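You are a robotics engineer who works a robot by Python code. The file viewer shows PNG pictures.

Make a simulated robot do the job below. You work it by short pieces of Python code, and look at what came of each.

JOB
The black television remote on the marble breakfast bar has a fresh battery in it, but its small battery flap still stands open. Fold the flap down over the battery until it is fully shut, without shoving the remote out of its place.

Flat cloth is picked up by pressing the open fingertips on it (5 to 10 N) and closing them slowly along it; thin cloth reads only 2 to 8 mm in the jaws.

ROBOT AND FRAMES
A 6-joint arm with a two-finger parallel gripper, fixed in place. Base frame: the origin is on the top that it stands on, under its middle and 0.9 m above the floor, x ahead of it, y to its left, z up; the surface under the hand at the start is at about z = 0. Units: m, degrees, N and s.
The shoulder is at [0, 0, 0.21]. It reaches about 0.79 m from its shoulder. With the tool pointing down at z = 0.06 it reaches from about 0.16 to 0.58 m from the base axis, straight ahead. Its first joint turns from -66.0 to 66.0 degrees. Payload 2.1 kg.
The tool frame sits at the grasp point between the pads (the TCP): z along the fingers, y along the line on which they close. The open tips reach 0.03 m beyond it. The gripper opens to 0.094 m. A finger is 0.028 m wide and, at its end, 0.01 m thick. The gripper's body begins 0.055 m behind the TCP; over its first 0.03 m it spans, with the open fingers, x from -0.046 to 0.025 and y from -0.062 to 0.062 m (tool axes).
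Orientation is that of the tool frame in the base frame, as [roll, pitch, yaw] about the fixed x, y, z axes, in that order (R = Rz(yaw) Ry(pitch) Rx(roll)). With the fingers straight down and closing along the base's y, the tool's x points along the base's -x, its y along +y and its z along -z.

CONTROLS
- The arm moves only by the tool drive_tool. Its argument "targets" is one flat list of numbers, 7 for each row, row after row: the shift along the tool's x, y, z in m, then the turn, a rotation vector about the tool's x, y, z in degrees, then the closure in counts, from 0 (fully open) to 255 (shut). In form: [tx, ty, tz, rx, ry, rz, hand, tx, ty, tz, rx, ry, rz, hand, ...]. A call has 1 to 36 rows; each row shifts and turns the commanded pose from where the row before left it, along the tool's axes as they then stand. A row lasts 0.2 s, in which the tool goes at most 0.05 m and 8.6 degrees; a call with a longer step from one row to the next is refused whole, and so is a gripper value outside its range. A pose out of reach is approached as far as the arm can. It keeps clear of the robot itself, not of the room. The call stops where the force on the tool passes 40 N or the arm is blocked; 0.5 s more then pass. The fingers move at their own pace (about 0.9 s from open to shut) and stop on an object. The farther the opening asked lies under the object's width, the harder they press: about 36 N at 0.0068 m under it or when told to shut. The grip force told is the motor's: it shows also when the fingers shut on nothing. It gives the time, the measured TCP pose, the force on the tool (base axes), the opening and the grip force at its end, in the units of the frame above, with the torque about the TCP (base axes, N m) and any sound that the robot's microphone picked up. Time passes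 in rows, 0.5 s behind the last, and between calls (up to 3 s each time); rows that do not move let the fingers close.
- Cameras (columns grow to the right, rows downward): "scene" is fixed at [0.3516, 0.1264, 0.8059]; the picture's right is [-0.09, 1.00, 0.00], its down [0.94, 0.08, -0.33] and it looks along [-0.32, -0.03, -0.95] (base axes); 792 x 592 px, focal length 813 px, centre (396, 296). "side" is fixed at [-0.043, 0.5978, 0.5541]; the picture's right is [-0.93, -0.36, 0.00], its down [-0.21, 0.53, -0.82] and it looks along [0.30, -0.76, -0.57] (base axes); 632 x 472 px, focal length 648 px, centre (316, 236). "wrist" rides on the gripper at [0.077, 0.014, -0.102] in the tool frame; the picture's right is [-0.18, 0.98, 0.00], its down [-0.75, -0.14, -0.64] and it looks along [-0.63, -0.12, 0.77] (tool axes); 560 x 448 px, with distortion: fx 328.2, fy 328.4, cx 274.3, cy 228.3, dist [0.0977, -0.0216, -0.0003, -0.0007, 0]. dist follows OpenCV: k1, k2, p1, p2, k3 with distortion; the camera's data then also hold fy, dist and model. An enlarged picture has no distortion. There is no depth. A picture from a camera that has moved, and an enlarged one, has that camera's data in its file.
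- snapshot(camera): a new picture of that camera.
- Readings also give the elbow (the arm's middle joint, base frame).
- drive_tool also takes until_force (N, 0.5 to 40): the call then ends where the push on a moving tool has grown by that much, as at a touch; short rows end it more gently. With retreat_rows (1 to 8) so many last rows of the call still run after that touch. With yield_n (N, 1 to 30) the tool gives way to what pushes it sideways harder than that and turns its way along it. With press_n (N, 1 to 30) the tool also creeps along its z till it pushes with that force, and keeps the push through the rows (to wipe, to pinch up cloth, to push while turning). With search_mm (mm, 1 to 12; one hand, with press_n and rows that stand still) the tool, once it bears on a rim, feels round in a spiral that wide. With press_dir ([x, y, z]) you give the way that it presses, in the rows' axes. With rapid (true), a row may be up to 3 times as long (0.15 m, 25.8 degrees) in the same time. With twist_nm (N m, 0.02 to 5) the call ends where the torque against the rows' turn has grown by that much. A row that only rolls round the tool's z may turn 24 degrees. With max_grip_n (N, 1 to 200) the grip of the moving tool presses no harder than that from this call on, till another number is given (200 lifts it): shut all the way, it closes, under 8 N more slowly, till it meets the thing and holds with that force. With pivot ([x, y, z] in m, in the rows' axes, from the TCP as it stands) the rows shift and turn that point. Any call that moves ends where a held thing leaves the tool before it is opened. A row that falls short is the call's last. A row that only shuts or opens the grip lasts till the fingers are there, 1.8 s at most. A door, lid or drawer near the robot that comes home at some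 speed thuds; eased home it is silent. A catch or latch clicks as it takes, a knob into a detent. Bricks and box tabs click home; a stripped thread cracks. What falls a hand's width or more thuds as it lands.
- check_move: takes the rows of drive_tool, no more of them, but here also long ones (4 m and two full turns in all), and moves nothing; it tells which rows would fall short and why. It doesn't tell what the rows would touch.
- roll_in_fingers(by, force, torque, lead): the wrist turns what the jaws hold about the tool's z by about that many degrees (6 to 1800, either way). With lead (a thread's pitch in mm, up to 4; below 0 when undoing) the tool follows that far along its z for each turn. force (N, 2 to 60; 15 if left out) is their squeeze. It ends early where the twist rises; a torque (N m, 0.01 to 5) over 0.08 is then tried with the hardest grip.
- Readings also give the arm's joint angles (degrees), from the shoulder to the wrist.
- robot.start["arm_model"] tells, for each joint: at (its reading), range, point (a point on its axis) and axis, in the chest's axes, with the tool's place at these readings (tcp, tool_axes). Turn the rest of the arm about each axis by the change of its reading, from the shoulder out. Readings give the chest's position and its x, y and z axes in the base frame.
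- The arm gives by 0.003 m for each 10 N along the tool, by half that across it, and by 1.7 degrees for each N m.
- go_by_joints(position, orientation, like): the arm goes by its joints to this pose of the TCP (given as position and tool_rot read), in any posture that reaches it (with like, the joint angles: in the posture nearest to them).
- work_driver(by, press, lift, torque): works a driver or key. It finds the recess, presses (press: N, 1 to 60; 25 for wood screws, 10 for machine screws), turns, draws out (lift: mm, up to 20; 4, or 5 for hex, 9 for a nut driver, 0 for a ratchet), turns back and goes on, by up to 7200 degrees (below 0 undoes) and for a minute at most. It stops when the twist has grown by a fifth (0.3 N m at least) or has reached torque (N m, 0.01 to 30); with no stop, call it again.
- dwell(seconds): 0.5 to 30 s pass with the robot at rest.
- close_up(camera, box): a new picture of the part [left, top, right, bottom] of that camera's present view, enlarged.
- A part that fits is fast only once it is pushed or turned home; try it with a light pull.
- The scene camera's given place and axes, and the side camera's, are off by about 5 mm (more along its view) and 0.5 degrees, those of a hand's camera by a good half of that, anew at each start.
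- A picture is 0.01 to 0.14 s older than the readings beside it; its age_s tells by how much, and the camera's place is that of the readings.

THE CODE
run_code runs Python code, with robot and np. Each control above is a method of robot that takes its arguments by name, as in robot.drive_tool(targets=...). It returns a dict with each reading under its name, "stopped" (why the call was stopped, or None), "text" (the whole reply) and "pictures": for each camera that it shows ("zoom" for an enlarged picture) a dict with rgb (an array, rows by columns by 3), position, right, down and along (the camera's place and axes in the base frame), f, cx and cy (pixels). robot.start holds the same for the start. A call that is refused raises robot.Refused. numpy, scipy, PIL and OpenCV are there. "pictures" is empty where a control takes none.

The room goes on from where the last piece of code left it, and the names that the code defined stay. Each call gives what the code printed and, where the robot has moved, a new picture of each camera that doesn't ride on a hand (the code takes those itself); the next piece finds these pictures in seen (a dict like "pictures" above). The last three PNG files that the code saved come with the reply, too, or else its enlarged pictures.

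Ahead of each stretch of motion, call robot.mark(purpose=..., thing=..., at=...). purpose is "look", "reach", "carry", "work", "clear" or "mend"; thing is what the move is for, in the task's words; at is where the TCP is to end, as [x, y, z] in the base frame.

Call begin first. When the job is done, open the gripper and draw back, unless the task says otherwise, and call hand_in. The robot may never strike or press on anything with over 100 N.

Request:
begin()

```text
The code runs in /workdir/runs/start0.
clock: 0.0
position: [0.1664, 0.2084, 0.3002]
tool_rot: [179.9, 0.1, 179.9]
wrist_force: [-0.2, 0.5, -0.3]
ft_torque: [-0.02, 0.04, -0.04]
width: 0.0942
grasp_force: 0.0
joint angles: [-51.5, -18.2, 0.0, 78.9, -0.1, 89.9, 51.6]
elbow: [-0.0506, -0.0609, 0.4467]
chest position: [0.0001, 0.0001, 0.2101]
chest axes: [[1.0, -0.0002, 0.0], [0.0002, 1.0, 0.0], [0.0, 0.0, 1.0]]
at 0 s; pictures: scene, side
```

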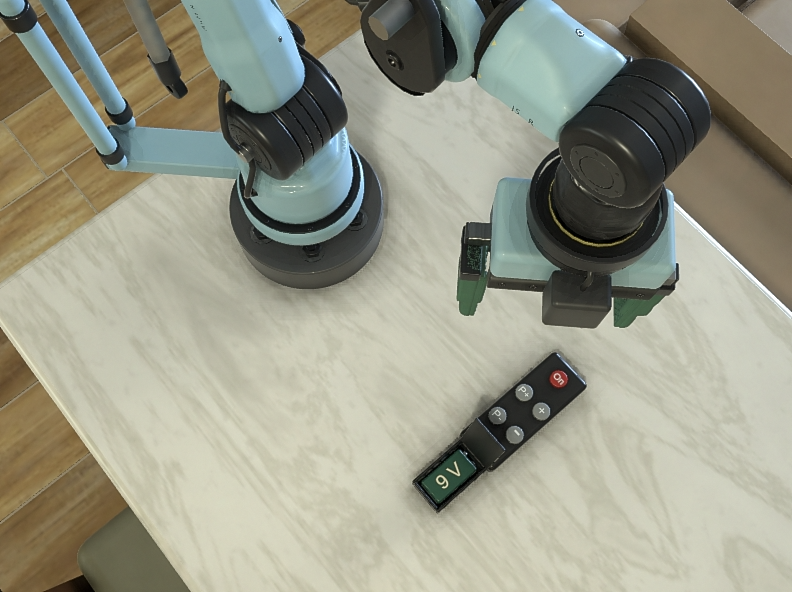

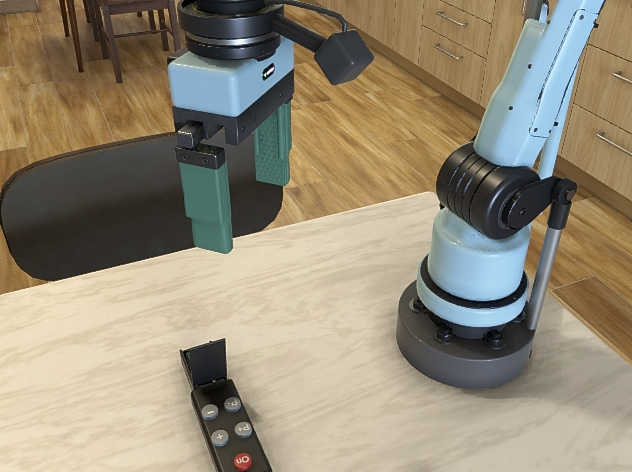

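```python
import numpy as np
from PIL import Image
print(robot.start.keys())
print(robot.start['arm_model'])
for k,v in robot.start['pictures'].items():
    print(k,{a:b for a,b in v.items() if a!='rgb'})
z1=robot.close_up(camera='scene',box=[400,395,532,527])
z2=robot.close_up(camera='side',box=[160,325,280,425])
w=robot.snapshot(camera='wrist')
for z in (z1,z2,w):
    print(z['text'])
    for k,v in z['pictures'].items():
        print(k,{a:b for a,b in v.items() if a!='rgb'}, v['rgb'].shape)
Image.fromarray(z1['pictures']['zoom']['rgb']).save('z1.png')
Image.fromarray(z2['pictures']['zoom']['rgb']).save('z2.png')
Image.fromarray(w['pictures']['wrist']['rgb']).save('w.png')
```

```text
dict_keys(['stopped', 'text', 'clock', 'position', 'tool_rot', 'wrist_force', 'ft_torque', 'width', 'grasp_force', 'joint angles', 'elbow', 'chest position', 'chest axes', 'pictures', 'arm_model'])
{'at': [-51.55, -18.19, 0.0, 78.85, -0.09, 89.91, 51.59], 'range': [[-64.0, 64.0], [-52.0, 84.0], [0.0, 0.0], [28.0, 167.0], [-164.0, 164.0], [-115.0, 115.0], [-172.0, 172.0]], 'point': [[0.0, 0.0, -0.11], [0.0, 0.0, 0.0], [-0.0146, -0.0183, 0.0713], [-0.0485, -0.0611, 0.2375], [0.104, 0.131, 0.2859], [0.1662, 0.2093, 0.2859], [0.1663, 0.2093, 0.2249]], 'axis': [[0.0, 0.0, -1.0], [0.0, 0.0, 0.0], [0.0, 0.0, 0.0], [0.0, 0.0, 0.0], [0.6219, 0.7831, 0.0], [-0.7831, 0.6219, -0.0016], [0.0022, 0.0002, -1.0]], 'slides': [False, False, False, False, False, False, False], 'tcp': [0.1666, 0.2093, 0.0899], 'tool_axes': [[-1.0, 0.0007, -0.0022], [0.0007, 1.0, 0.0002], [0.0022, 0.0002, -1.0]]}
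scene {'position': array([0.3516, 0.1264, 0.8059]), 'right': array([-0.0858,  0.9963,  0.    ]), 'down': array([ 0.9422,  0.0811, -0.3252]), 'along': array([-0.324 , -0.0279, -0.9456]), 'f': 813.3, 'cx': 396.0, 'cy': 296.0, 'age_s': 0.088}
wrist {'position': array([0.088 , 0.2249, 0.4007]), 'right': array([ 1.855e-01,  9.826e-01, -2.000e-04]), 'down': array([ 0.7519, -0.1418,  0.6439]), 'along': array([ 0.6327, -0.1196, -0.765 ]), 'f': 328.2, 'cx': 274.3, 'cy': 228.3, 'fy': 328.4, 'dist': array([ 0.0977, -0.0216, -0.0003, -0.0007,  0.    ]), 'model': 'radial', 'age_s': 0.112}
side {'position': array([-0.043 ,  0.5978,  0.5541]), 'right': array([-0.9315, -0.3637,  0.    ]), 'down': array([-0.2081,  0.533 , -0.8201]), 'along': array([ 0.2983, -0.7639, -0.5722]), 'f': 648.4, 'cx': 316.0, 'cy': 236.0, 'age_s': 0.097}
4.48 times; it has an f, cx and cy of its own
zoom {'position': array([0.3516, 0.1264, 0.8059]), 'right': array([-0.0858,  0.9963,  0.    ]), 'down': array([ 0.9422,  0.0811, -0.3252]), 'along': array([-0.324 , -0.0279, -0.9456]), 'f': 3647.3, 'cx': 82.1, 'cy': -444.0, 'age_s': 0.088} (592, 792, 3)
4.72 times; it has an f, cx and cy of its own
zoom {'position': array([-0.043 ,  0.5978,  0.5541]), 'right': array([-0.9315, -0.3637,  0.    ]), 'down': array([-0.2081,  0.533 , -0.8201]), 'along': array([ 0.2983, -0.7639, -0.5722]), 'f': 3060.5, 'cx': 769.1, 'cy': -420.1, 'age_s': 0.097} (472, 632, 3)
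taken
wrist {'position': array([0.088 , 0.2249, 0.4007]), 'right': array([ 1.855e-01,  9.826e-01, -2.000e-04]), 'down': array([ 0.7519, -0.1418,  0.6439]), 'along': array([ 0.6327, -0.1196, -0.765 ]), 'f': 328.2, 'cx': 274.3, 'cy': 228.3, 'fy': 328.4, 'dist': array([ 0.0977, -0.0216, -0.0003, -0.0007,  0.    ]), 'model': 'radial', 'age_s': 0.112} (448, 560, 3)
at 0 s; pictures: z1.png, z2.png, w.png
```

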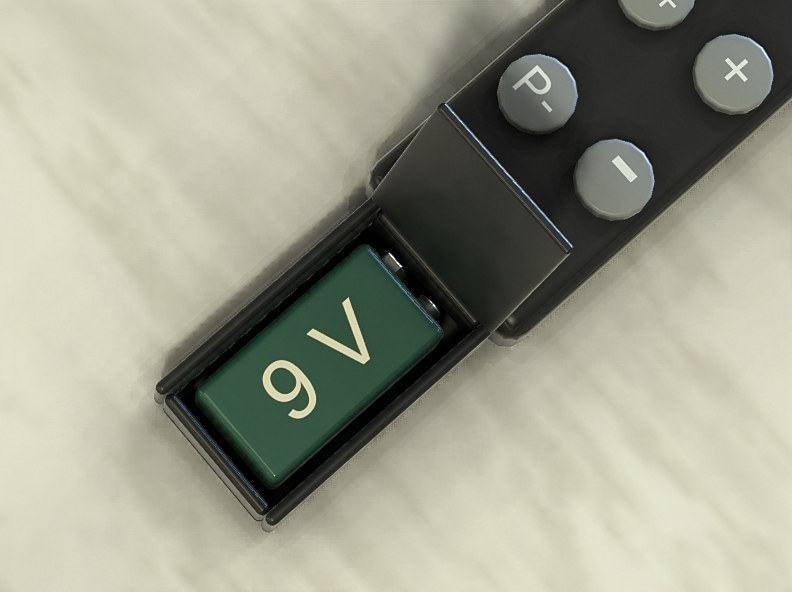

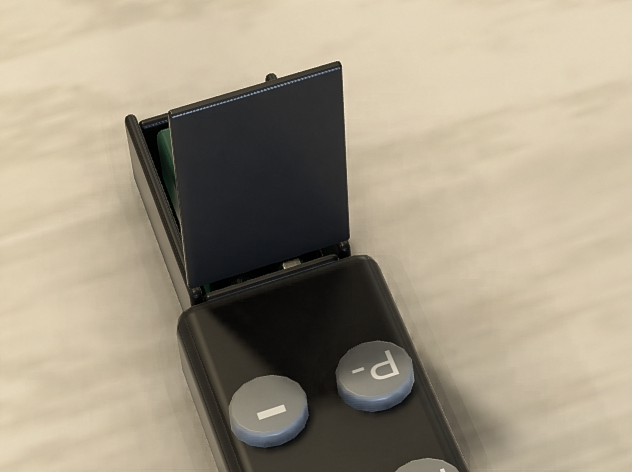

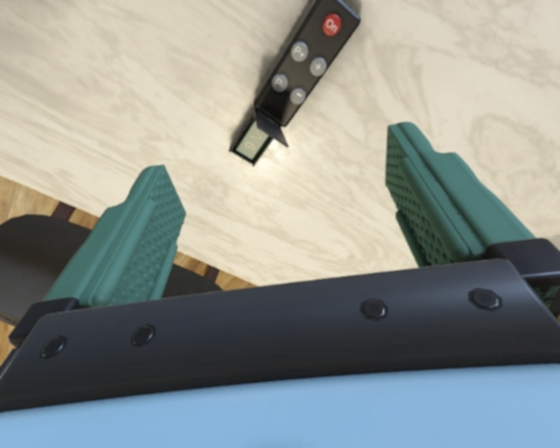

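```python
cams={'z1':z1['pictures']['zoom'],'z2':z2['pictures']['zoom']}
z3=robot.close_up(camera='wrist',box=[215,90,315,170])
z4=robot.close_up(camera='scene',box=[400,340,600,525])
z5=robot.close_up(camera='side',box=[140,330,320,472])
for n,z in (('z3',z3),('z4',z4),('z5',z5)):
    cams[n]=z['pictures']['zoom']
    print(n,{a:b for a,b in cams[n].items() if a!='rgb'}, cams[n]['rgb'].shape)
    Image.fromarray(cams[n]['rgb']).save(n+'.png')
```

```text
z3 {'position': array([0.088 , 0.2249, 0.4007]), 'right': array([ 1.855e-01,  9.826e-01, -2.000e-04]), 'down': array([ 0.7519, -0.1418,  0.6439]), 'along': array([ 0.6327, -0.1196, -0.765 ]), 'f': 1848.0, 'cx': 331.6, 'cy': 768.4, 'age_s': 0.112} (445, 560, 3)
z4 {'position': array([0.3516, 0.1264, 0.8059]), 'right': array([-0.0858,  0.9963,  0.    ]), 'down': array([ 0.9422,  0.0811, -0.3252]), 'along': array([-0.324 , -0.0279, -0.9456]), 'f': 2602.4, 'cx': 63.2, 'cy': -140.8, 'age_s': 0.088} (592, 792, 3)
z5 {'position': array([-0.043 ,  0.5978,  0.5541]), 'right': array([-0.9315, -0.3637,  0.    ]), 'down': array([-0.2081,  0.533 , -0.8201]), 'along': array([ 0.2983, -0.7639, -0.5722]), 'f': 2155.3, 'cx': 601.9, 'cy': -312.5, 'age_s': 0.097} (472, 632, 3)
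at 0 s; pictures: z3.png, z4.png, z5.png
```

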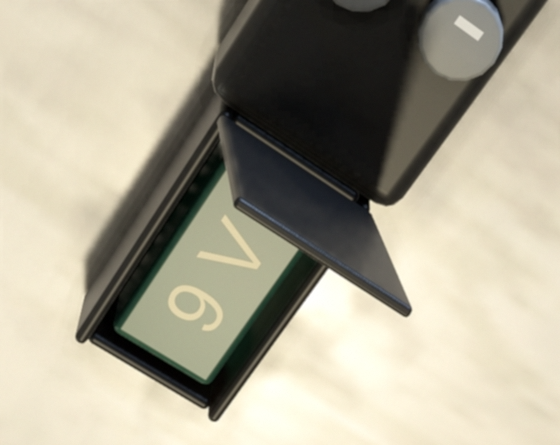

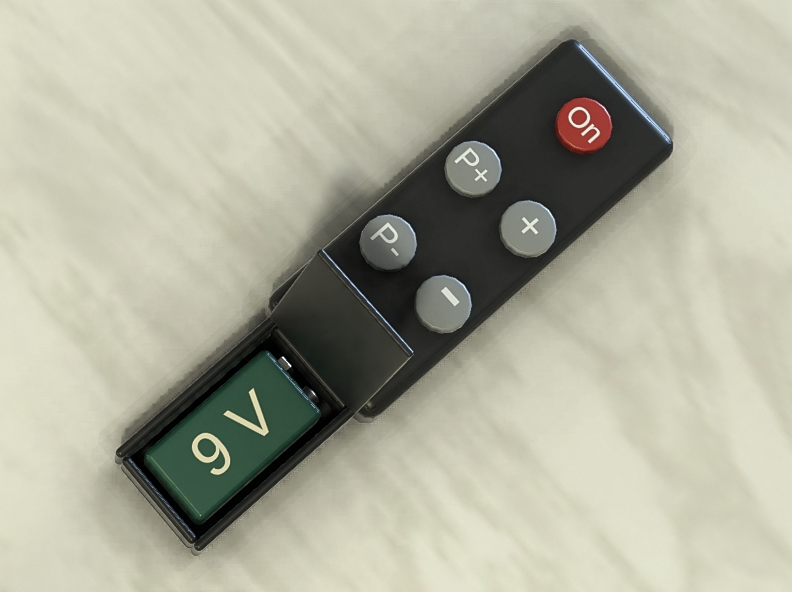

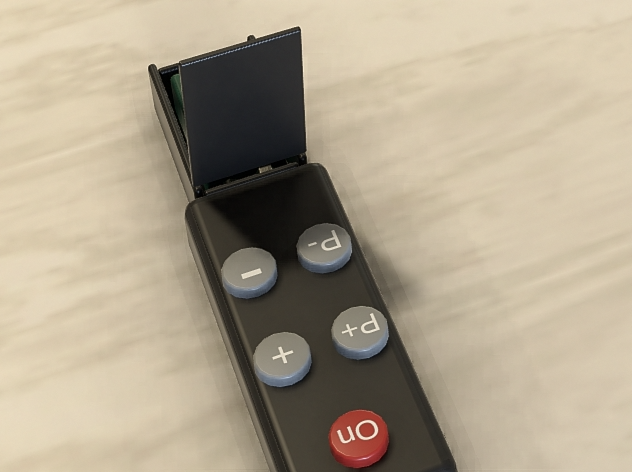

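```python
def ray(c,u,v):
    d=c['along']+c['right']*(u-c['cx'])/c['f']+c['down']*(v-c['cy'])/c['f']
    return np.array(c['position']),d/np.linalg.norm(d)
def tri(obs):
    A=np.zeros((3,3));b=np.zeros(3);R=[]
    for n,(u,v) in obs.items():
        p,d=ray(cams[n],u,v);M=np.eye(3)-np.outer(d,d);A+=M;b+=M@p;R.append((p,M))
    x=np.linalg.solve(A,b)
    return x,[round(1000*np.linalg.norm(M@(x-p)),1) for p,M in R]
def proj(c,X):
    d=np.array(X)-c['position'];z=d@c['along']
    return np.array([c['cx']+c['f']*(d@c['right'])/z,c['cy']+c['f']*(d@c['down'])/z])
def onz(n,u,v,z):
    p,d=ray(cams[n],u,v);return p+d*(z-p[2])/d[2]
O={'A':{'z1':(443,103),'z2':(341,63),'z3':(237,205)},
'B':{'z1':(573,250),'z2':(169,111),'z3':(410,313)},
'C':{'z1':(160,390),'z2':(271,75),'z3':(82,339)},
'D':{'z1':(270,522),'z2':(130,117),'z3':(215,418)},
'E':{'z1':(374,200),'z2':(349,240),'z3':(220,117)},
'F':{'z1':(489,330),'z2':(188,288),'z3':(367,207)},
'P-':{'z4':(388,241),'z5':(324,245)},
'-':{'z4':(443,303),'z5':(249,270),'z3':(462,33)},
'On':{'z4':(584,124),'z5':(359,435)},
'+':{'z4':(528,228),'z5':(282,356)},
'P+':{'z4':(472,167),'z5':(360,329)}}
P={}
for k,o in O.items():
    x,r=tri(o);P[k]=x;print(k,x.round(4),r)
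    if len(o)==3:
        ks=list(o)
        for i in range(3):
            oo={a:o[a] for j,a in enumerate(ks) if j!=i}
            x,r=tri(oo);print('     ',list(oo),x.round(4),r)
```

```text
A [0.2149 0.1853 0.0942] [np.float64(0.4), np.float64(1.4), np.float64(1.5)]
      ['z2', 'z3'] [0.2156 0.1845 0.0928] [np.float64(1.4), np.float64(1.4)]
      ['z1', 'z3'] [0.2143 0.1851 0.0931] [np.float64(0.8), np.float64(0.8)]
      ['z1', 'z2'] [0.2154 0.186  0.0951] [np.float64(0.6), np.float64(0.6)]
B [0.2412 0.2117 0.0941] [np.float64(0.7), np.float64(1.9), np.float64(2.2)]
      ['z2', 'z3'] [0.2419 0.2108 0.0928] [np.float64(2.0), np.float64(2.0)]
      ['z1', 'z3'] [0.2406 0.2116 0.0918] [np.float64(1.1), np.float64(1.1)]
      ['z1', 'z2'] [0.2419 0.2125 0.0958] [np.float64(0.6), np.float64(0.6)]
C [0.267  0.1353 0.0264] [np.float64(0.3), np.float64(1.4), np.float64(1.7)]
      ['z2', 'z3'] [0.2667 0.1353 0.0267] [np.float64(1.5), np.float64(1.5)]
      ['z1', 'z3'] [0.2667 0.135  0.0237] [np.float64(0.6), np.float64(0.6)]
      ['z1', 'z2'] [0.2676 0.1357 0.0277] [np.float64(0.3), np.float64(0.3)]
D [0.2918 0.16   0.0261] [np.float64(0.4), np.float64(1.4), np.float64(1.6)]
      ['z2', 'z3'] [0.2919 0.1596 0.0257] [np.float64(1.5), np.float64(1.5)]
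      ['z1', 'z3'] [0.2916 0.1598 0.0237] [np.float64(0.7), np.float64(0.7)]
      ['z1', 'z2'] [0.2923 0.1605 0.0275] [np.float64(0.3), np.float64(0.3)]
E [0.2236 0.1771 0.0278] [np.float64(0.7), np.float64(1.2), np.float64(1.7)]
      ['z2', 'z3'] [0.2236 0.1766 0.0273] [np.float64(1.4), np.float64(1.4)]
      ['z1', 'z3'] [0.2232 0.177  0.0253] [np.float64(1.0), np.float64(1.0)]
      ['z1', 'z2'] [0.2243 0.1777 0.0289] [np.float64(0.1), np.float64(0.1)]
F [0.2491 0.2032 0.0278] [np.float64(0.2), np.float64(2.6), np.float64(2.7)]
      ['z2', 'z3'] [0.2493 0.2029 0.0272] [np.float64(2.6), np.float64(2.6)]
      ['z1', 'z3'] [0.2483 0.203  0.0236] [np.float64(0.8), np.float64(0.8)]
      ['z1', 'z2'] [0.2501 0.2039 0.0298] [np.float64(1.0), np.float64(1.0)]
P- [0.1992 0.2114 0.0316] [np.float64(0.9), np.float64(0.9)]
- [0.2155 0.2279 0.0302] [np.float64(0.3), np.float64(1.8), np.float64(1.8)]
      ['z5', 'z3'] [0.2158 0.2275 0.0294] [np.float64(1.8), np.float64(1.8)]
      ['z4', 'z3'] [0.2148 0.2278 0.0277] [np.float64(0.7), np.float64(0.7)]
      ['z4', 'z5'] [0.2162 0.2285 0.0315] [np.float64(0.8), np.float64(0.8)]
On [0.1583 0.2691 0.0317] [np.float64(0.9), np.float64(0.9)]
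+ [0.1916 0.253  0.0316] [np.float64(0.8), np.float64(0.8)]
P+ [0.1745 0.2358 0.0315] [np.float64(1.0), np.float64(1.0)]
at 0 s; pictures: none, as the robot has not moved
```

```python
from scipy.spatial.transform import Rotation as Rot, Slerp
def Rof(r): return Rot.from_euler('xyz',r,degrees=True).as_matrix()
def mkrows(p0,R0,poses):
    out=[]
    for p,R,g in poses:
        out+=list(R0.T@(np.array(p)-p0))+list(Rot.from_matrix(R0.T@R).as_rotvec(degrees=True))+[g]
        p0,R0=np.array(p),R
    return [float(x) for x in out]
H=(P['E']+P['F'])/2
far=(P['C']+P['D'])/2
u=far-P['On'];u[2]=0;u/=np.linalg.norm(u)
ez=np.array([0,0,1.]);wv=np.cross(ez,u)
print('u',u,'w',wv,'H',H)
for k,x in P.items(): print(k,np.round([(x-H)@u,(x-H)@wv,x[2]],4))
Rw=np.column_stack([-wv,-u,-ez]);print(np.linalg.det(Rw),Rot.from_matrix(Rw).as_euler('xyz',degrees=True))
p0=np.array(robot.start['position']);R0=Rof(robot.start['tool_rot'])
pre=H-0.032*u;pre[2]=0.112
mid=p0+(pre-p0)*0.72
sl=Slerp([0,1],Rot.from_matrix([R0,Rw]))
n=9
ts=[(1-np.cos(np.pi*(i+1)/n))/2 for i in range(n)]
poses=[(p0+(mid-p0)*t,sl(t).as_matrix(),255) for t in ts]
rows=mkrows(p0,R0,poses)
print(np.array(rows).reshape(-1,7).round(4))
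print(robot.check_move(targets=rows)['text'])
robot.mark(purpose='reach',thing='battery flap of the remote',at=[float(x) for x in pre])
r=robot.drive_tool(targets=rows)
print(r['text'],mid)
w2=robot.snapshot(camera='wrist')['pictures']['wrist']
Image.fromarray(w2['rgb']).save('w2.png')
```

```text
u [ 0.70607908 -0.70813299  0.        ] w [ 0.70813299  0.70607908 -0.        ] H [0.23635726 0.1901533  0.02775618]
A [-0.0117 -0.0186  0.0942]
B [-0.0118  0.0186  0.0941]
C [ 0.0605 -0.0171  0.0264]
D [0.0605 0.0179 0.0261]
E [ 0.0002 -0.0182  0.0278]
F [-0.0002  0.0182  0.0278]
P- [-0.0413 -0.0113  0.0316]
- [-0.0415  0.0119  0.0302]
On [-0.111   0.0004  0.0317]
+ [-0.0762  0.0127  0.0316]
P+ [-0.076  -0.0116  0.0315]
1.0 [-180.            0.         -135.08321239]
[[-1.0000e-03  1.0000e-04  4.1000e-03  1.7000e-03  4.0000e-03 -1.3574e+00
   2.5500e+02]
 [-2.9000e-03  2.0000e-04  1.1800e-02  4.8000e-03  1.1600e-02 -3.9085e+00
   2.5500e+02]
 [-4.5000e-03 -0.0000e+00  1.8000e-02  7.4000e-03  1.7800e-02 -5.9882e+00
   2.5500e+02]
 [-5.5000e-03 -6.0000e-04  2.2100e-02  9.1000e-03  2.1900e-02 -7.3456e+00
   2.5500e+02]
 [-5.8000e-03 -1.4000e-03  2.3500e-02  9.6000e-03  2.3300e-02 -7.8171e+00
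   2.5500e+02]
 [-5.2000e-03 -2.0000e-03  2.2100e-02  9.1000e-03  2.1900e-02 -7.3456e+00
   2.5500e+02]
 [-4.0000e-03 -2.2000e-03  1.8000e-02  7.4000e-03  1.7800e-02 -5.9882e+00
   2.5500e+02]
 [-2.5000e-03 -1.7000e-03  1.1800e-02  4.8000e-03  1.1600e-02 -3.9085e+00
   2.5500e+02]
 [-8.0000e-04 -6.0000e-04  4.1000e-03  1.7000e-03  4.0000e-03 -1.3574e+00
   2.5500e+02]]
every row is in reach
clock: 2.4
position: [0.1991, 0.212, 0.1631]
tool_rot: [179.8, -0.1, -135.2]
wrist_force: [0.0, -0.2, 0.1]
ft_torque: [-0.01, -0.03, 0.01]
width: 0.0001
grasp_force: 28.0
joint angles: [-46.6, -9.0, 0.0, 112.9, 0.2, 90.0, 1.8]
elbow: [-0.0258, -0.0274, 0.4597]
joints allow a turn about the tool's z of: [170.0, -170.0]
chest position: [0.0001, 0.0001, 0.2101]
chest axes: [[1.0, 0.0, 0.0], [0.0, 1.0, 0.0], [0.0, 0.0, 1.0]] [0.20050116 0.21157776 0.164696  ]
at 2 s; pictures: scene, side, w2.png
```

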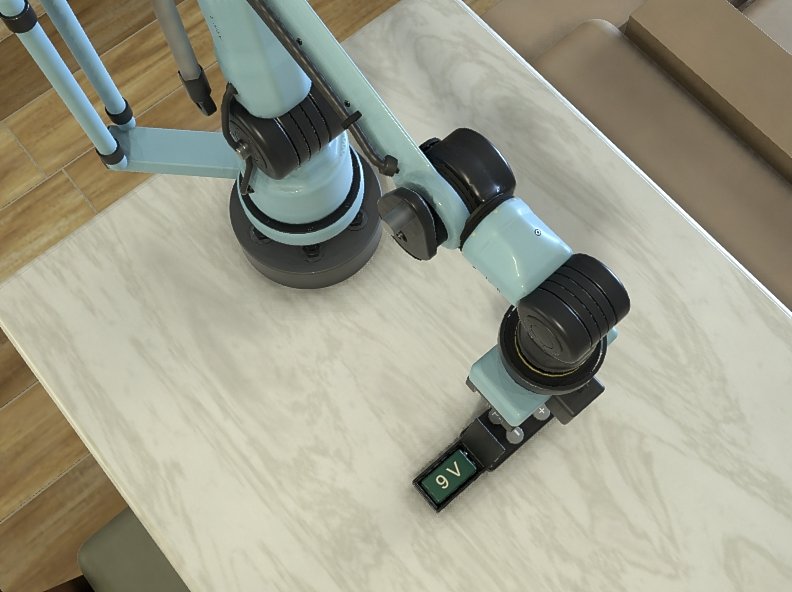

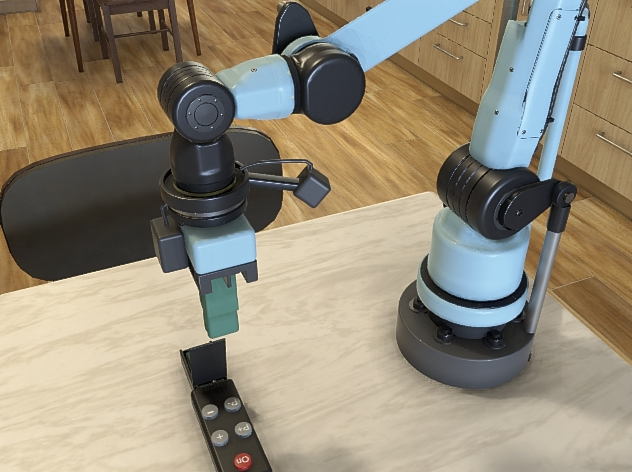

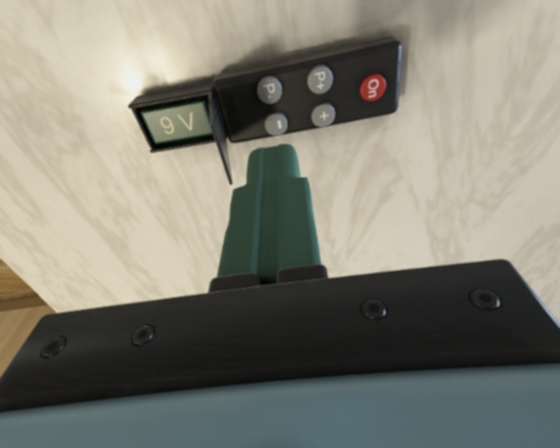

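```python
z6=robot.close_up(camera='wrist',box=[120,55,280,195]);cams['z6']=z6['pictures']['zoom']
z7=robot.close_up(camera='wrist',box=[200,125,340,245]);cams['z7']=z7['pictures']['zoom']
z8=robot.close_up(camera='side',box=[160,270,280,400]);cams['z8']=z8['pictures']['zoom']
for n in ('z6','z7','z8'):
    print(n,{a:b for a,b in cams[n].items() if a!='rgb'}, cams[n]['rgb'].shape)
    im=Image.fromarray(cams[n]['rgb'])
    a=(np.array(im)/255.)**0.65*255
    im=Image.fromarray(a.astype(np.uint8)).resize((im.width*2,im.height*2),Image.BICUBIC);im.save(n+'.png')
for k in 'ABCDEF': print(k,(proj(cams['z6'],P[k])*2).round())
```

```text
z6 {'position': array([0.1346, 0.1677, 0.2647]), 'right': array([-0.5624,  0.8268,  0.0034]), 'down': array([0.6359, 0.4299, 0.6409]), 'along': array([ 0.5285,  0.3625, -0.7677]), 'f': 1071.5, 'cx': 517.2, 'cy': 551.7, 'age_s': 0.099} (445, 560, 3)
z7 {'position': array([0.1346, 0.1677, 0.2647]), 'right': array([-0.5624,  0.8268,  0.0034]), 'down': array([0.6359, 0.4299, 0.6409]), 'along': array([ 0.5285,  0.3625, -0.7677]), 'f': 1229.2, 'cx': 295.7, 'cy': 382.8, 'age_s': 0.099} (445, 560, 3)
z8 {'position': array([-0.043 ,  0.5978,  0.5541]), 'right': array([-0.9315, -0.3637,  0.    ]), 'down': array([-0.2081,  0.533 , -0.8201]), 'along': array([ 0.2983, -0.7639, -0.5722]), 'f': 2354.2, 'cx': 664.6, 'cy': -123.4, 'age_s': 0.083} (472, 632, 3)
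A [663. 500.]
B [779. 865.]
C [127. 370.]
D [257. 646.]
E [637. 262.]
F [733. 568.]
at 2 s; pictures: z6.png, z7.png, z8.png
```

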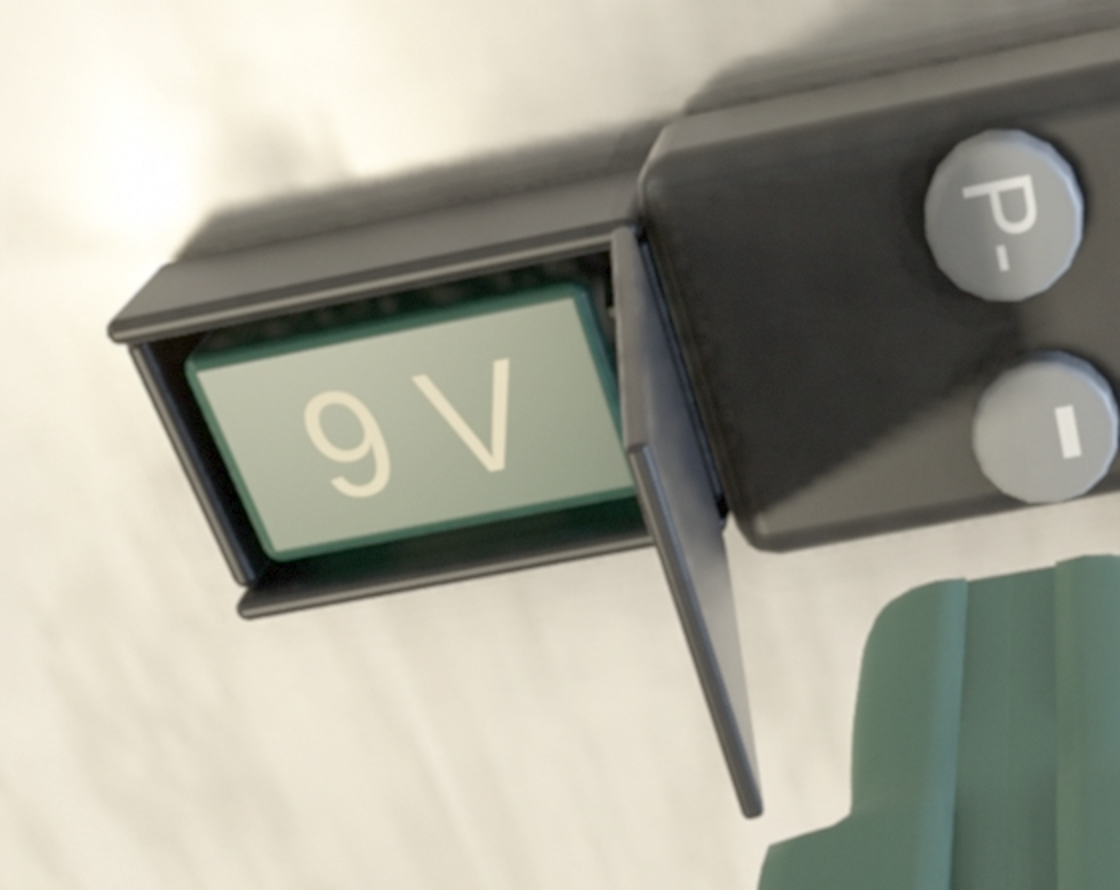

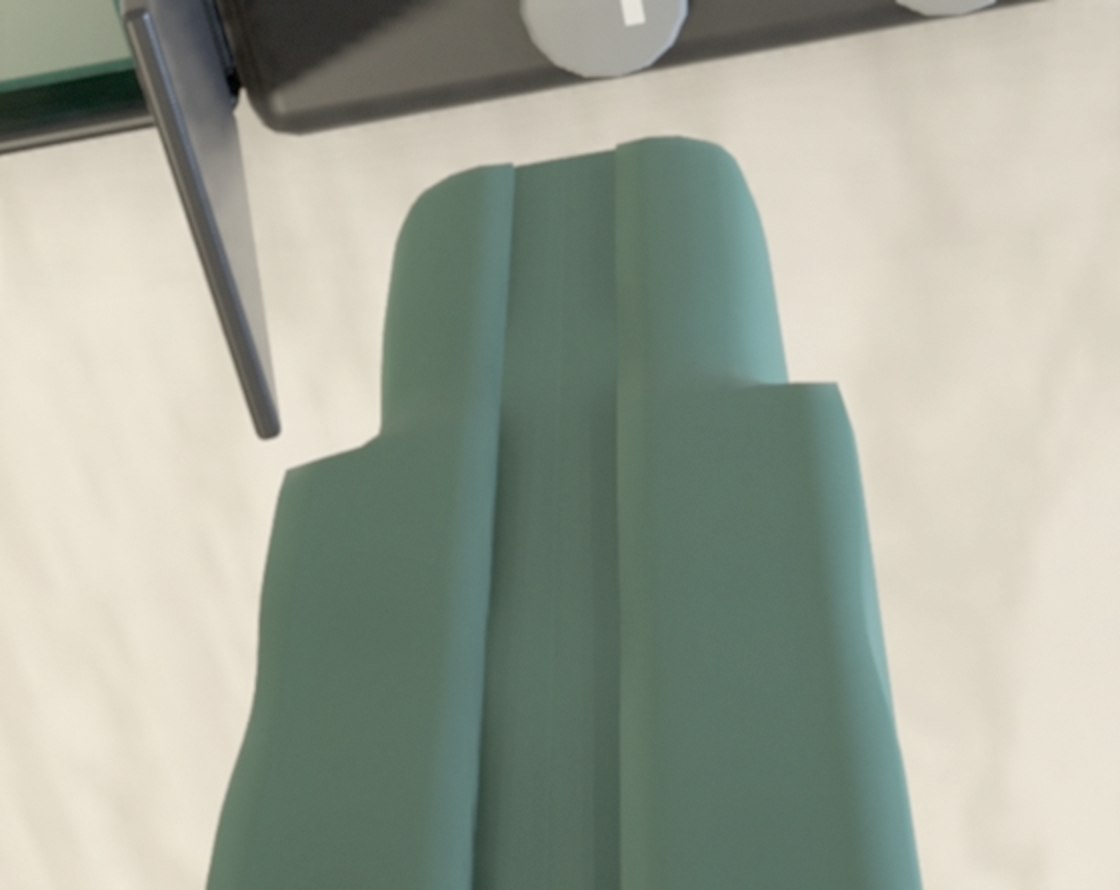

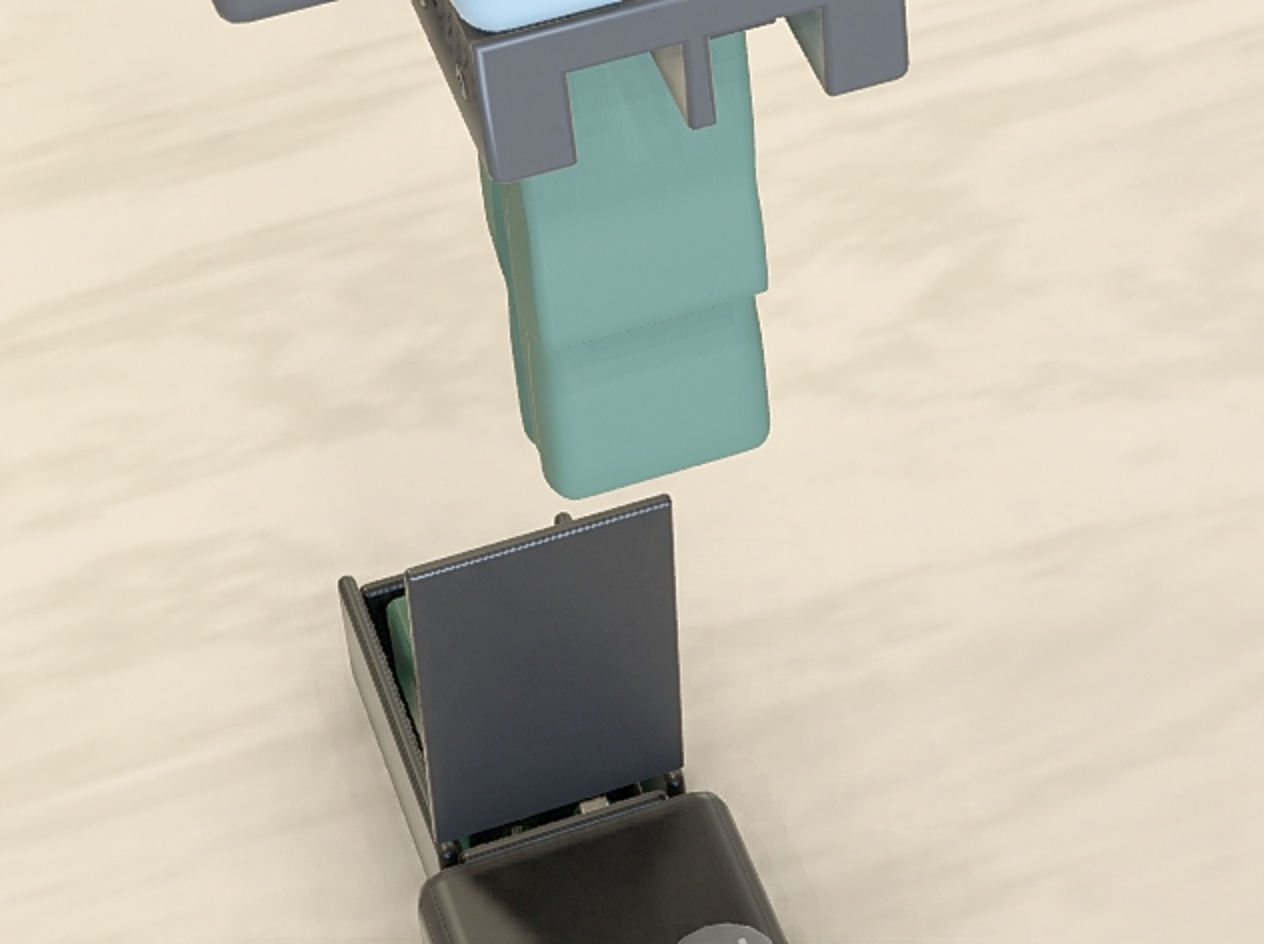

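```python
from PIL import ImageDraw
from scipy.optimize import least_squares
pT=np.array(r['position']);RT=Rof(r['tool_rot'])
for n in ('z7','z8'):
    im=Image.open(n+'.png').convert('RGB');d=ImageDraw.Draw(im)
    for z in (0.03,0.01):
        pts=[tuple(2*proj(cams[n],pT+RT@np.array([x,y,z]))) for x,y in ((.014,.01),(.014,-.01),(-.014,-.01),(-.014,.01),(.014,.01))]
        d.line(pts,fill=(255,0,0))
    d.line([tuple(2*proj(cams[n],pT+RT@np.array([.014,0,z]))) for z in (-0.03,0.03)],fill=(255,255,0))
    im.save(n+'o.png')
O['A']['z6']=(636/2,447/2);O['B']['z6']=(751/2,813/2);O['C']['z6']=(114/2,331/2);O['D']['z6']=(243/2,607/2);O['E']['z6']=(624/2,230/2)
O['P-']['z6']=(1004/2,218/2);O['-']['z6']=(1047/2,431/2)
for k,o in O.items():
    x,rr=tri(o);print(k,np.round([(x-H)@u,(x-H)@wv,x[2]],4),[float(a) for a in rr])
    if 'z6' in o and 'z3' in o:
        x,rr=tri({a:o[a] for a in ('z3','z6')});print('   wrist only',np.round([(x-H)@u,(x-H)@wv,x[2]],4),[float(a) for a in rr])
```

```text
A [-0.0109 -0.0196  0.0922] [1.9, 2.4, 0.4, 3.0]
   wrist only [-0.0064 -0.0172  0.0784] [0.4, 0.4]
B [-0.0107  0.0178  0.0915] [2.4, 3.1, 0.9, 3.4]
   wrist only [-0.0069  0.0211  0.0796] [0.1, 0.1]
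C [ 0.0611 -0.018   0.0247] [1.4, 2.5, 0.8, 2.9]
   wrist only [ 0.0731 -0.0139 -0.0007] [0.1, 0.1]
D [0.0614 0.017  0.0239] [1.7, 2.6, 0.6, 3.1]
   wrist only [0.0709 0.0222 0.0036] [0.0, 0.0]
E [ 0.0007 -0.019   0.0263] [1.6, 2.0, 0.8, 2.3]
   wrist only [ 0.0039 -0.0179  0.0146] [0.3, 0.3]
F [-0.0002  0.0182  0.0278] [0.2, 2.6, 2.7]
P- [-0.0404 -0.0129  0.029 ] [1.7, 2.3, 2.8]
- [-0.0407  0.0111  0.0282] [1.6, 2.7, 1.0, 2.6]
   wrist only [-0.0391  0.0133  0.0167] [0.2, 0.2]
On [-0.111   0.0004  0.0317] [0.9, 0.9]
+ [-0.0762  0.0127  0.0316] [0.8, 0.8]
P+ [-0.076  -0.0116  0.0315] [1.0, 1.0]
at 2 s; pictures: z7o.png, z8o.png
```

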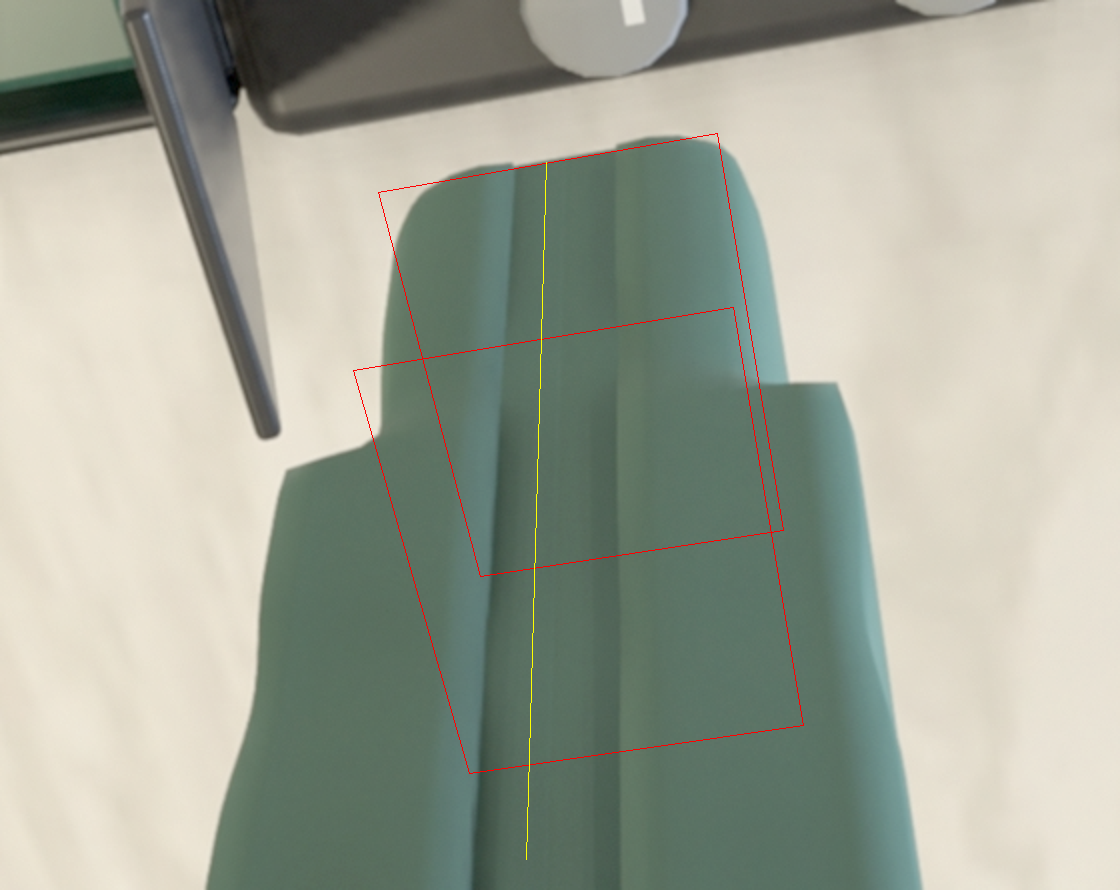

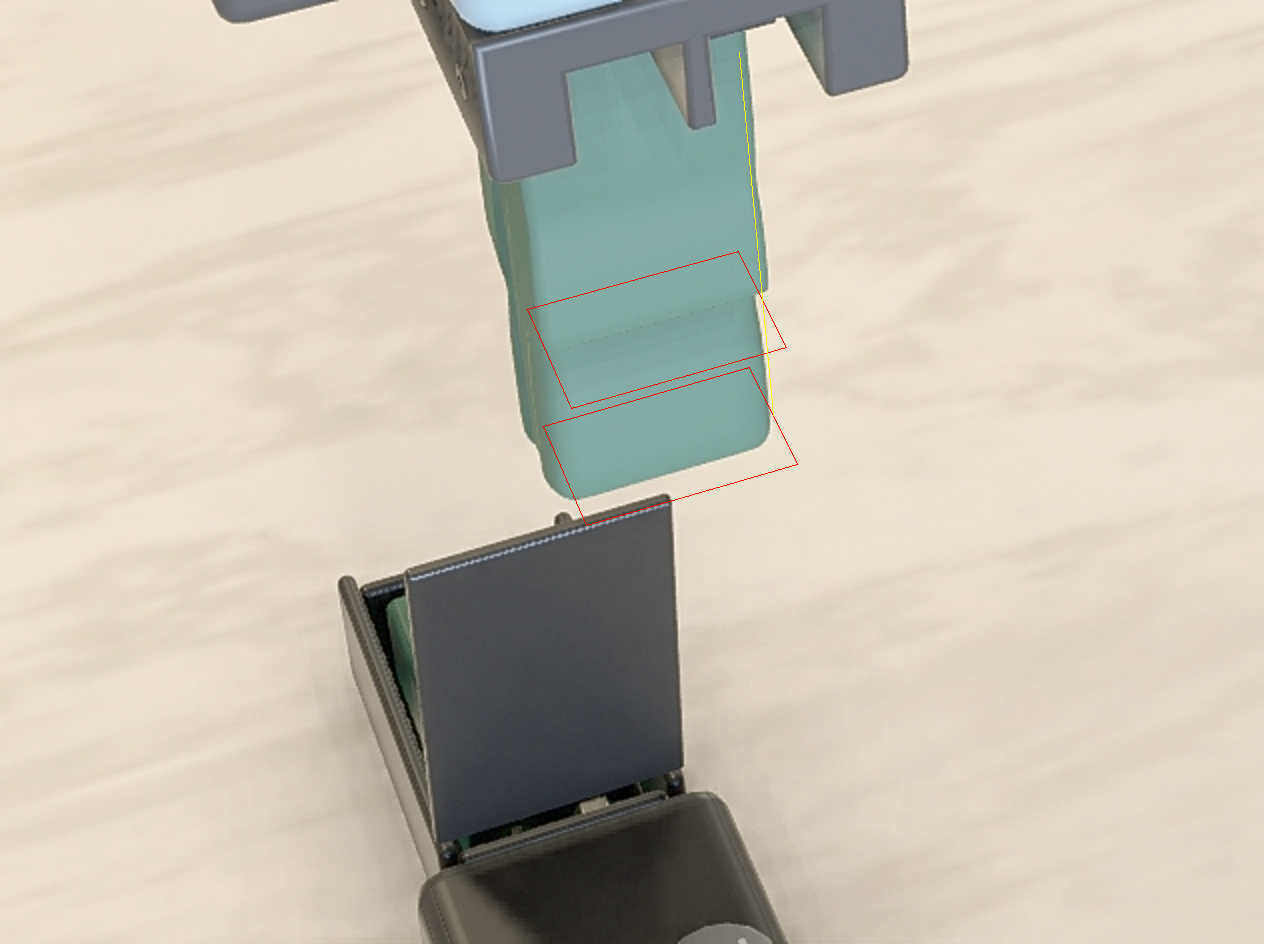

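```python
grp={'z1':0,'z4':0,'z2':1,'z5':1,'z8':1,'z3':2,'z6':2,'z7':2}
toolR={'z3':R0,'z6':RT,'z7':RT}
def adj(n,x):
    c=dict(cams[n]);g=grp[n];t=x[6*g:6*g+3];rv=x[6*g+3:6*g+6]
    if g==2: t=toolR[n]@t;rv=toolR[n]@rv
    M=Rot.from_rotvec(rv).as_matrix()
    c['position']=c['position']+t
    for a in ('right','down','along'): c[a]=M@c[a]
    return c
keys=list(O)
def res(x):
    out=[]
    for g,s in ((0,1),(1,1),(2,.55)):
        out+=list(x[6*g:6*g+3]/(0.004*s))+list(x[6*g+3:6*g+6]/np.radians(0.4*s))
    C={n:adj(n,x) for n in grp}
    for i,k in enumerate(keys):
        X=x[18+3*i:21+3*i]
        for n,uv in O[k].items():
            dist=np.linalg.norm(X-C[n]['position'])
            sg=0.0012 if k in 'EF' else 0.0005
            out+=list((proj(C[n],X)-uv)*dist/C[n]['f']/sg)
    out+=list((proj(C['z7'],pT+RT@np.array([.0135,0,.03]))-np.array([565,159])/2)*0.146/1229/np.array([0.0002,0.0007]))
    out+=list((proj(C['z8'],pT+RT@np.array([0,.009,.029]))-np.array([668,474])/2)*0.63/2354/0.0008)
    XC=x[18+3*keys.index('C'):21+3*keys.index('C')].copy();XC[2]=0.0005
    out+=list((proj(C['z6'],XC-0.001*wv)-np.array([165,268])/2)*0.3/1071/0.001)
    return np.array(out)
x0=np.concatenate([np.zeros(18)]+[P[k] for k in keys])
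s=least_squares(res,x0,x_scale=0.001);print(s.cost,len(s.fun));print(s.x[:18].reshape(3,6).round(4))
Q={k:s.x[18+3*i:21+3*i] for i,k in enumerate(keys)}
xadj=s.x.copy()
for k,x in Q.items(): print(k,np.round([(x-H)@u,(x-H)@wv,x[2]],4))
top=(Q['A']+Q['B'])/2;bot=(Q['E']+Q['F'])/2
print('len',np.linalg.norm(top-bot),'angle',np.degrees(np.arctan2((top-bot)[2],(top-bot)@u)))
```

```text
7.08191624290814 96
[[ 0.0013 -0.0036 -0.0004 -0.0018 -0.0016 -0.0033]
 [-0.0028 -0.0013 -0.0005  0.0012  0.0017  0.0026]
 [-0.0009 -0.0004 -0.      0.0049 -0.      0.0015]]
A [-0.0079 -0.0201  0.0884]
B [-0.0079  0.0174  0.0883]
C [ 0.0651 -0.0187  0.0199]
D [0.0652 0.0166 0.0196]
E [ 0.004  -0.0196  0.0215]
F [0.0037 0.017  0.0211]
P- [-0.0378 -0.0136  0.0241]
- [-0.038   0.0107  0.0239]
On [-0.1081 -0.0018  0.0238]
+ [-0.0729  0.0105  0.0237]
P+ [-0.0727 -0.014   0.0237]
len 0.06802887914497548 angle 99.98570293459505
at 2 s; pictures: none, as the robot has not moved
```

```python
Hh=H+0.003*u-0.0015*wv;Hh[2]=0.022
def W(s,z): 
    p=Hh+s*u;p[2]=z;return p
def SZ(p): return np.round([(np.array(p)-Hh)@u,(np.array(p)-Hh)@wv,p[2]],4)
rc=0.055
def arc(th,rc=rc):
    t=np.radians(th)
    s=rc*np.cos(t)-0.004*np.sin(t)-0.007
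    z=Hh[2]+rc*np.sin(t)+0.004*np.cos(t)-0.003+0.03
    return W(s,z)
print(SZ(pT),[SZ(arc(t)) for t in (90,85,60,30,10,0)])
pts=[pT+(W(-0.036,0.125)-pT)*t for t in (0.12,0.38,0.70,1.0)]+[W(-0.033,0.114),W(-0.029,0.108),W(-0.025,0.1055),W(-0.021,0.1045),W(-0.0175,0.104),W(-0.014,0.104),arc(90),arc(87.5)]
rows=mkrows(pT,RT,[(p,Rw,255) for p in pts])
robot.mark(purpose='reach',thing='battery flap of the remote',at=[float(x) for x in pts[-1]])
r=robot.drive_tool(targets=rows)
print(r['text'],SZ(r['position']),SZ(pts[-1]))
def look(tag,box=[120,55,360,255]):
    z=robot.close_up(camera='wrist',box=box)['pictures']['zoom'];cams[tag]=z;grp[tag]=2;toolR[tag]=Rof(r['tool_rot'])
    a=(z['rgb']/255.)**0.65*255
    im=Image.fromarray(a.astype(np.uint8));im=im.resize((im.width*2,im.height*2),Image.BICUBIC);d=ImageDraw.Draw(im)
    c=adj(tag,xadj)
    for k in ('C','D','E','F','P-','-','P+','+','On'):
        x,y=2*proj(c,Q[k]);d.ellipse([x-3,y-3,x+3,y+3],outline=(255,0,0))
    im.save(tag+'.png')
look('a1',[90,30,400,260])
zs=robot.close_up(camera='side',box=[140,330,320,472])['pictures']['zoom']
Image.fromarray(np.hstack([cams['z5']['rgb'],zs['rgb']])).save('a1s.png')
```

```text
[-0.0448 -0.0095  0.1631] [array([-0.011,  0.   ,  0.104]), array([-0.0062, -0.    ,  0.1041]), array([0.017 , 0.    , 0.0986]), array([ 0.0386, -0.    ,  0.08  ]), array([ 0.0465, -0.    ,  0.0625]), array([0.048, 0.   , 0.053])]
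clock: 5.0
position: [0.2323, 0.193, 0.1065]
tool_rot: [-179.5, 0.0, -134.8]
wrist_force: [-0.1, -0.8, -0.1]
ft_torque: [0.02, -0.01, 0.01]
width: 0.0001
grasp_force: 27.6
joint angles: [-40.1, 2.0, 0.0, 129.4, -0.5, 89.9, -5.1]
elbow: [0.0072, 0.0056, 0.4617]
joints allow a turn about the tool's z of: [170.0, -160.0]
chest position: [0.0001, 0.0001, 0.2101]
chest axes: [[1.0, 0.0, 0.0], [0.0, 1.0, 0.0], [0.0, 0.0, 1.0]] [-0.0079  0.0006  0.1065] [-0.0086  0.      0.1041]
at 5 s; pictures: scene, side, a1.png, a1s.png
```

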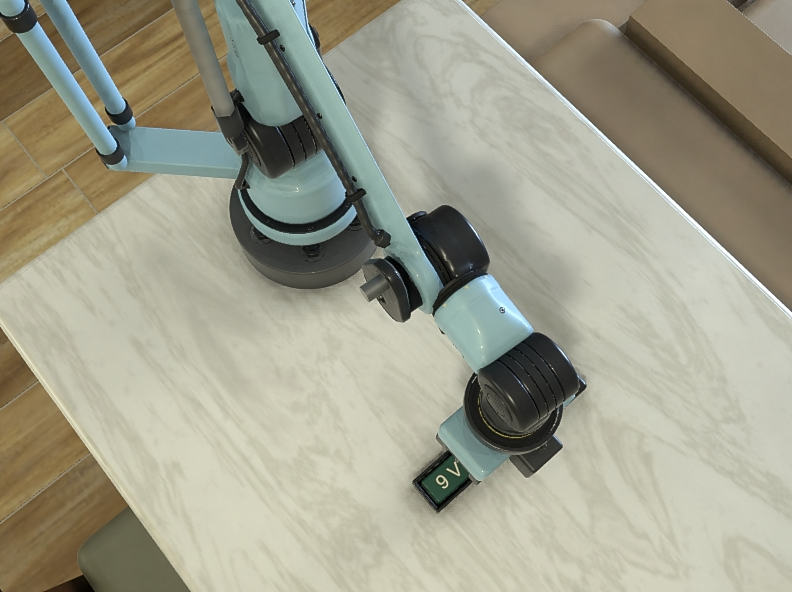

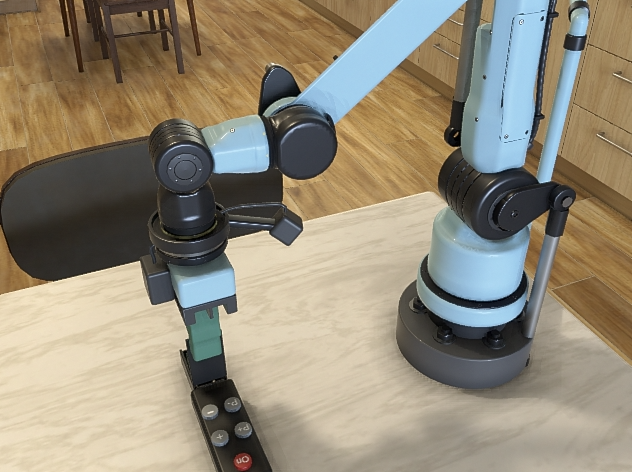

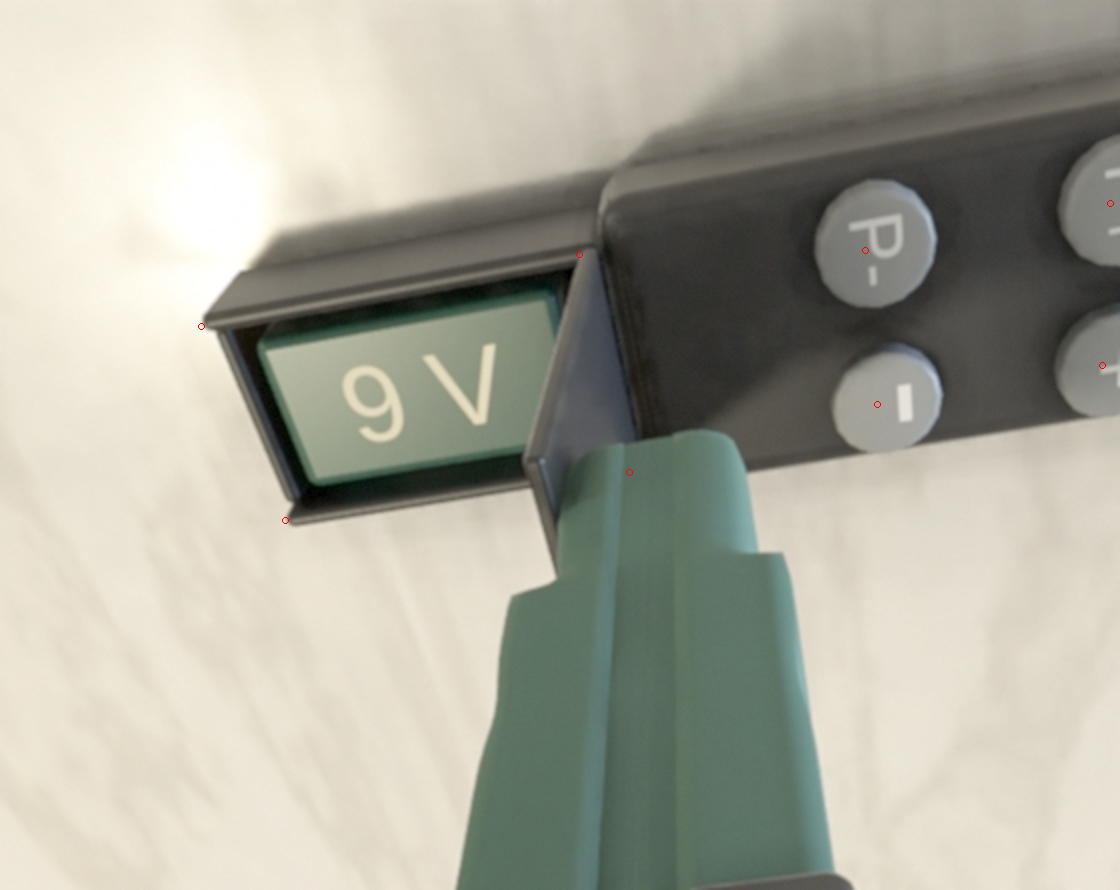

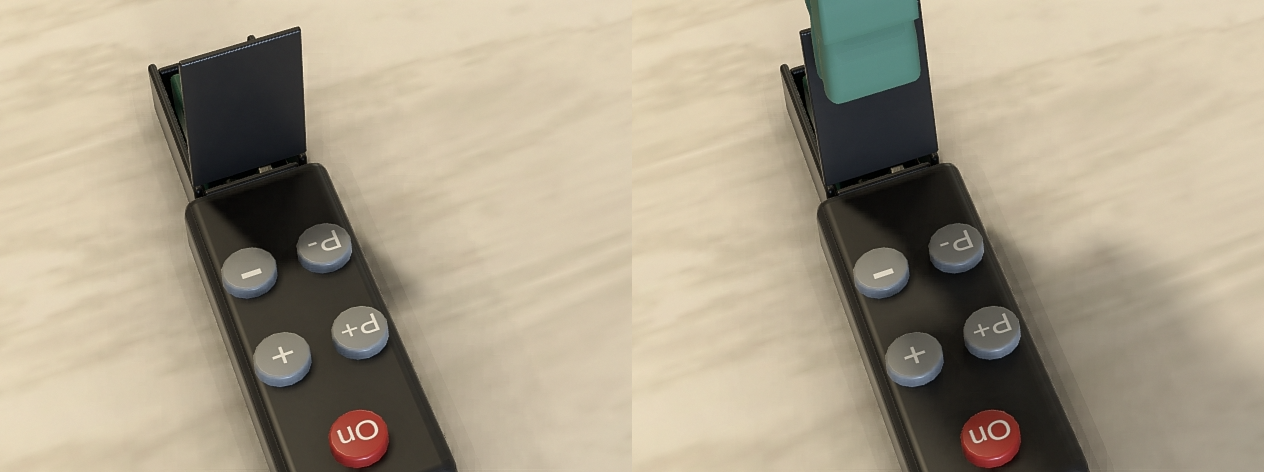

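```python
cmd=mid+(pts[-1]-pT)   # commanded pose so far
print(SZ(cmd))
ths=[85,80,73,66,59,52,47,45]
pts=[arc(t) for t in ths]
rows=mkrows(cmd,Rw,[(p,Rw,255) for p in pts])
robot.mark(purpose='work',thing='battery flap of the remote',at=[float(x) for x in arc(0)])
r=robot.drive_tool(targets=rows);cmd=pts[-1]
print(r['text'],SZ(r['position']),SZ(cmd))
look('a2',[110,30,420,260])
zs=robot.close_up(camera='side',box=[140,330,320,472])['pictures']['zoom']
Image.fromarray(np.hstack([cams['z5']['rgb'],zs['rgb']])).save('a2s.png')
```

```text
[-0.0073  0.0007  0.1057]
clock: 7.1
position: [0.258, 0.1666, 0.0914]
tool_rot: [-179.5, 0.0, -134.7]
wrist_force: [0.2, -0.1, -1.1]
ft_torque: [-0.02, -0.04, 0.01]
width: 0.0001
grasp_force: 28.8
joint angles: [-33.1, 6.0, 0.0, 133.3, -0.5, 89.9, -12.1]
elbow: [0.0215, 0.0135, 0.4593]
joints allow a turn about the tool's z of: [180.0, -160.0]
chest position: [0.0001, 0.0001, 0.2101]
chest axes: [[1.0, 0.0, 0.0], [0.0, 1.0, 0.0], [0.0, 0.0, 1.0]] [0.029  0.0002 0.0914] [0.0291 0.     0.0907]
at 7 s; pictures: scene, side, a2.png, a2s.png
```

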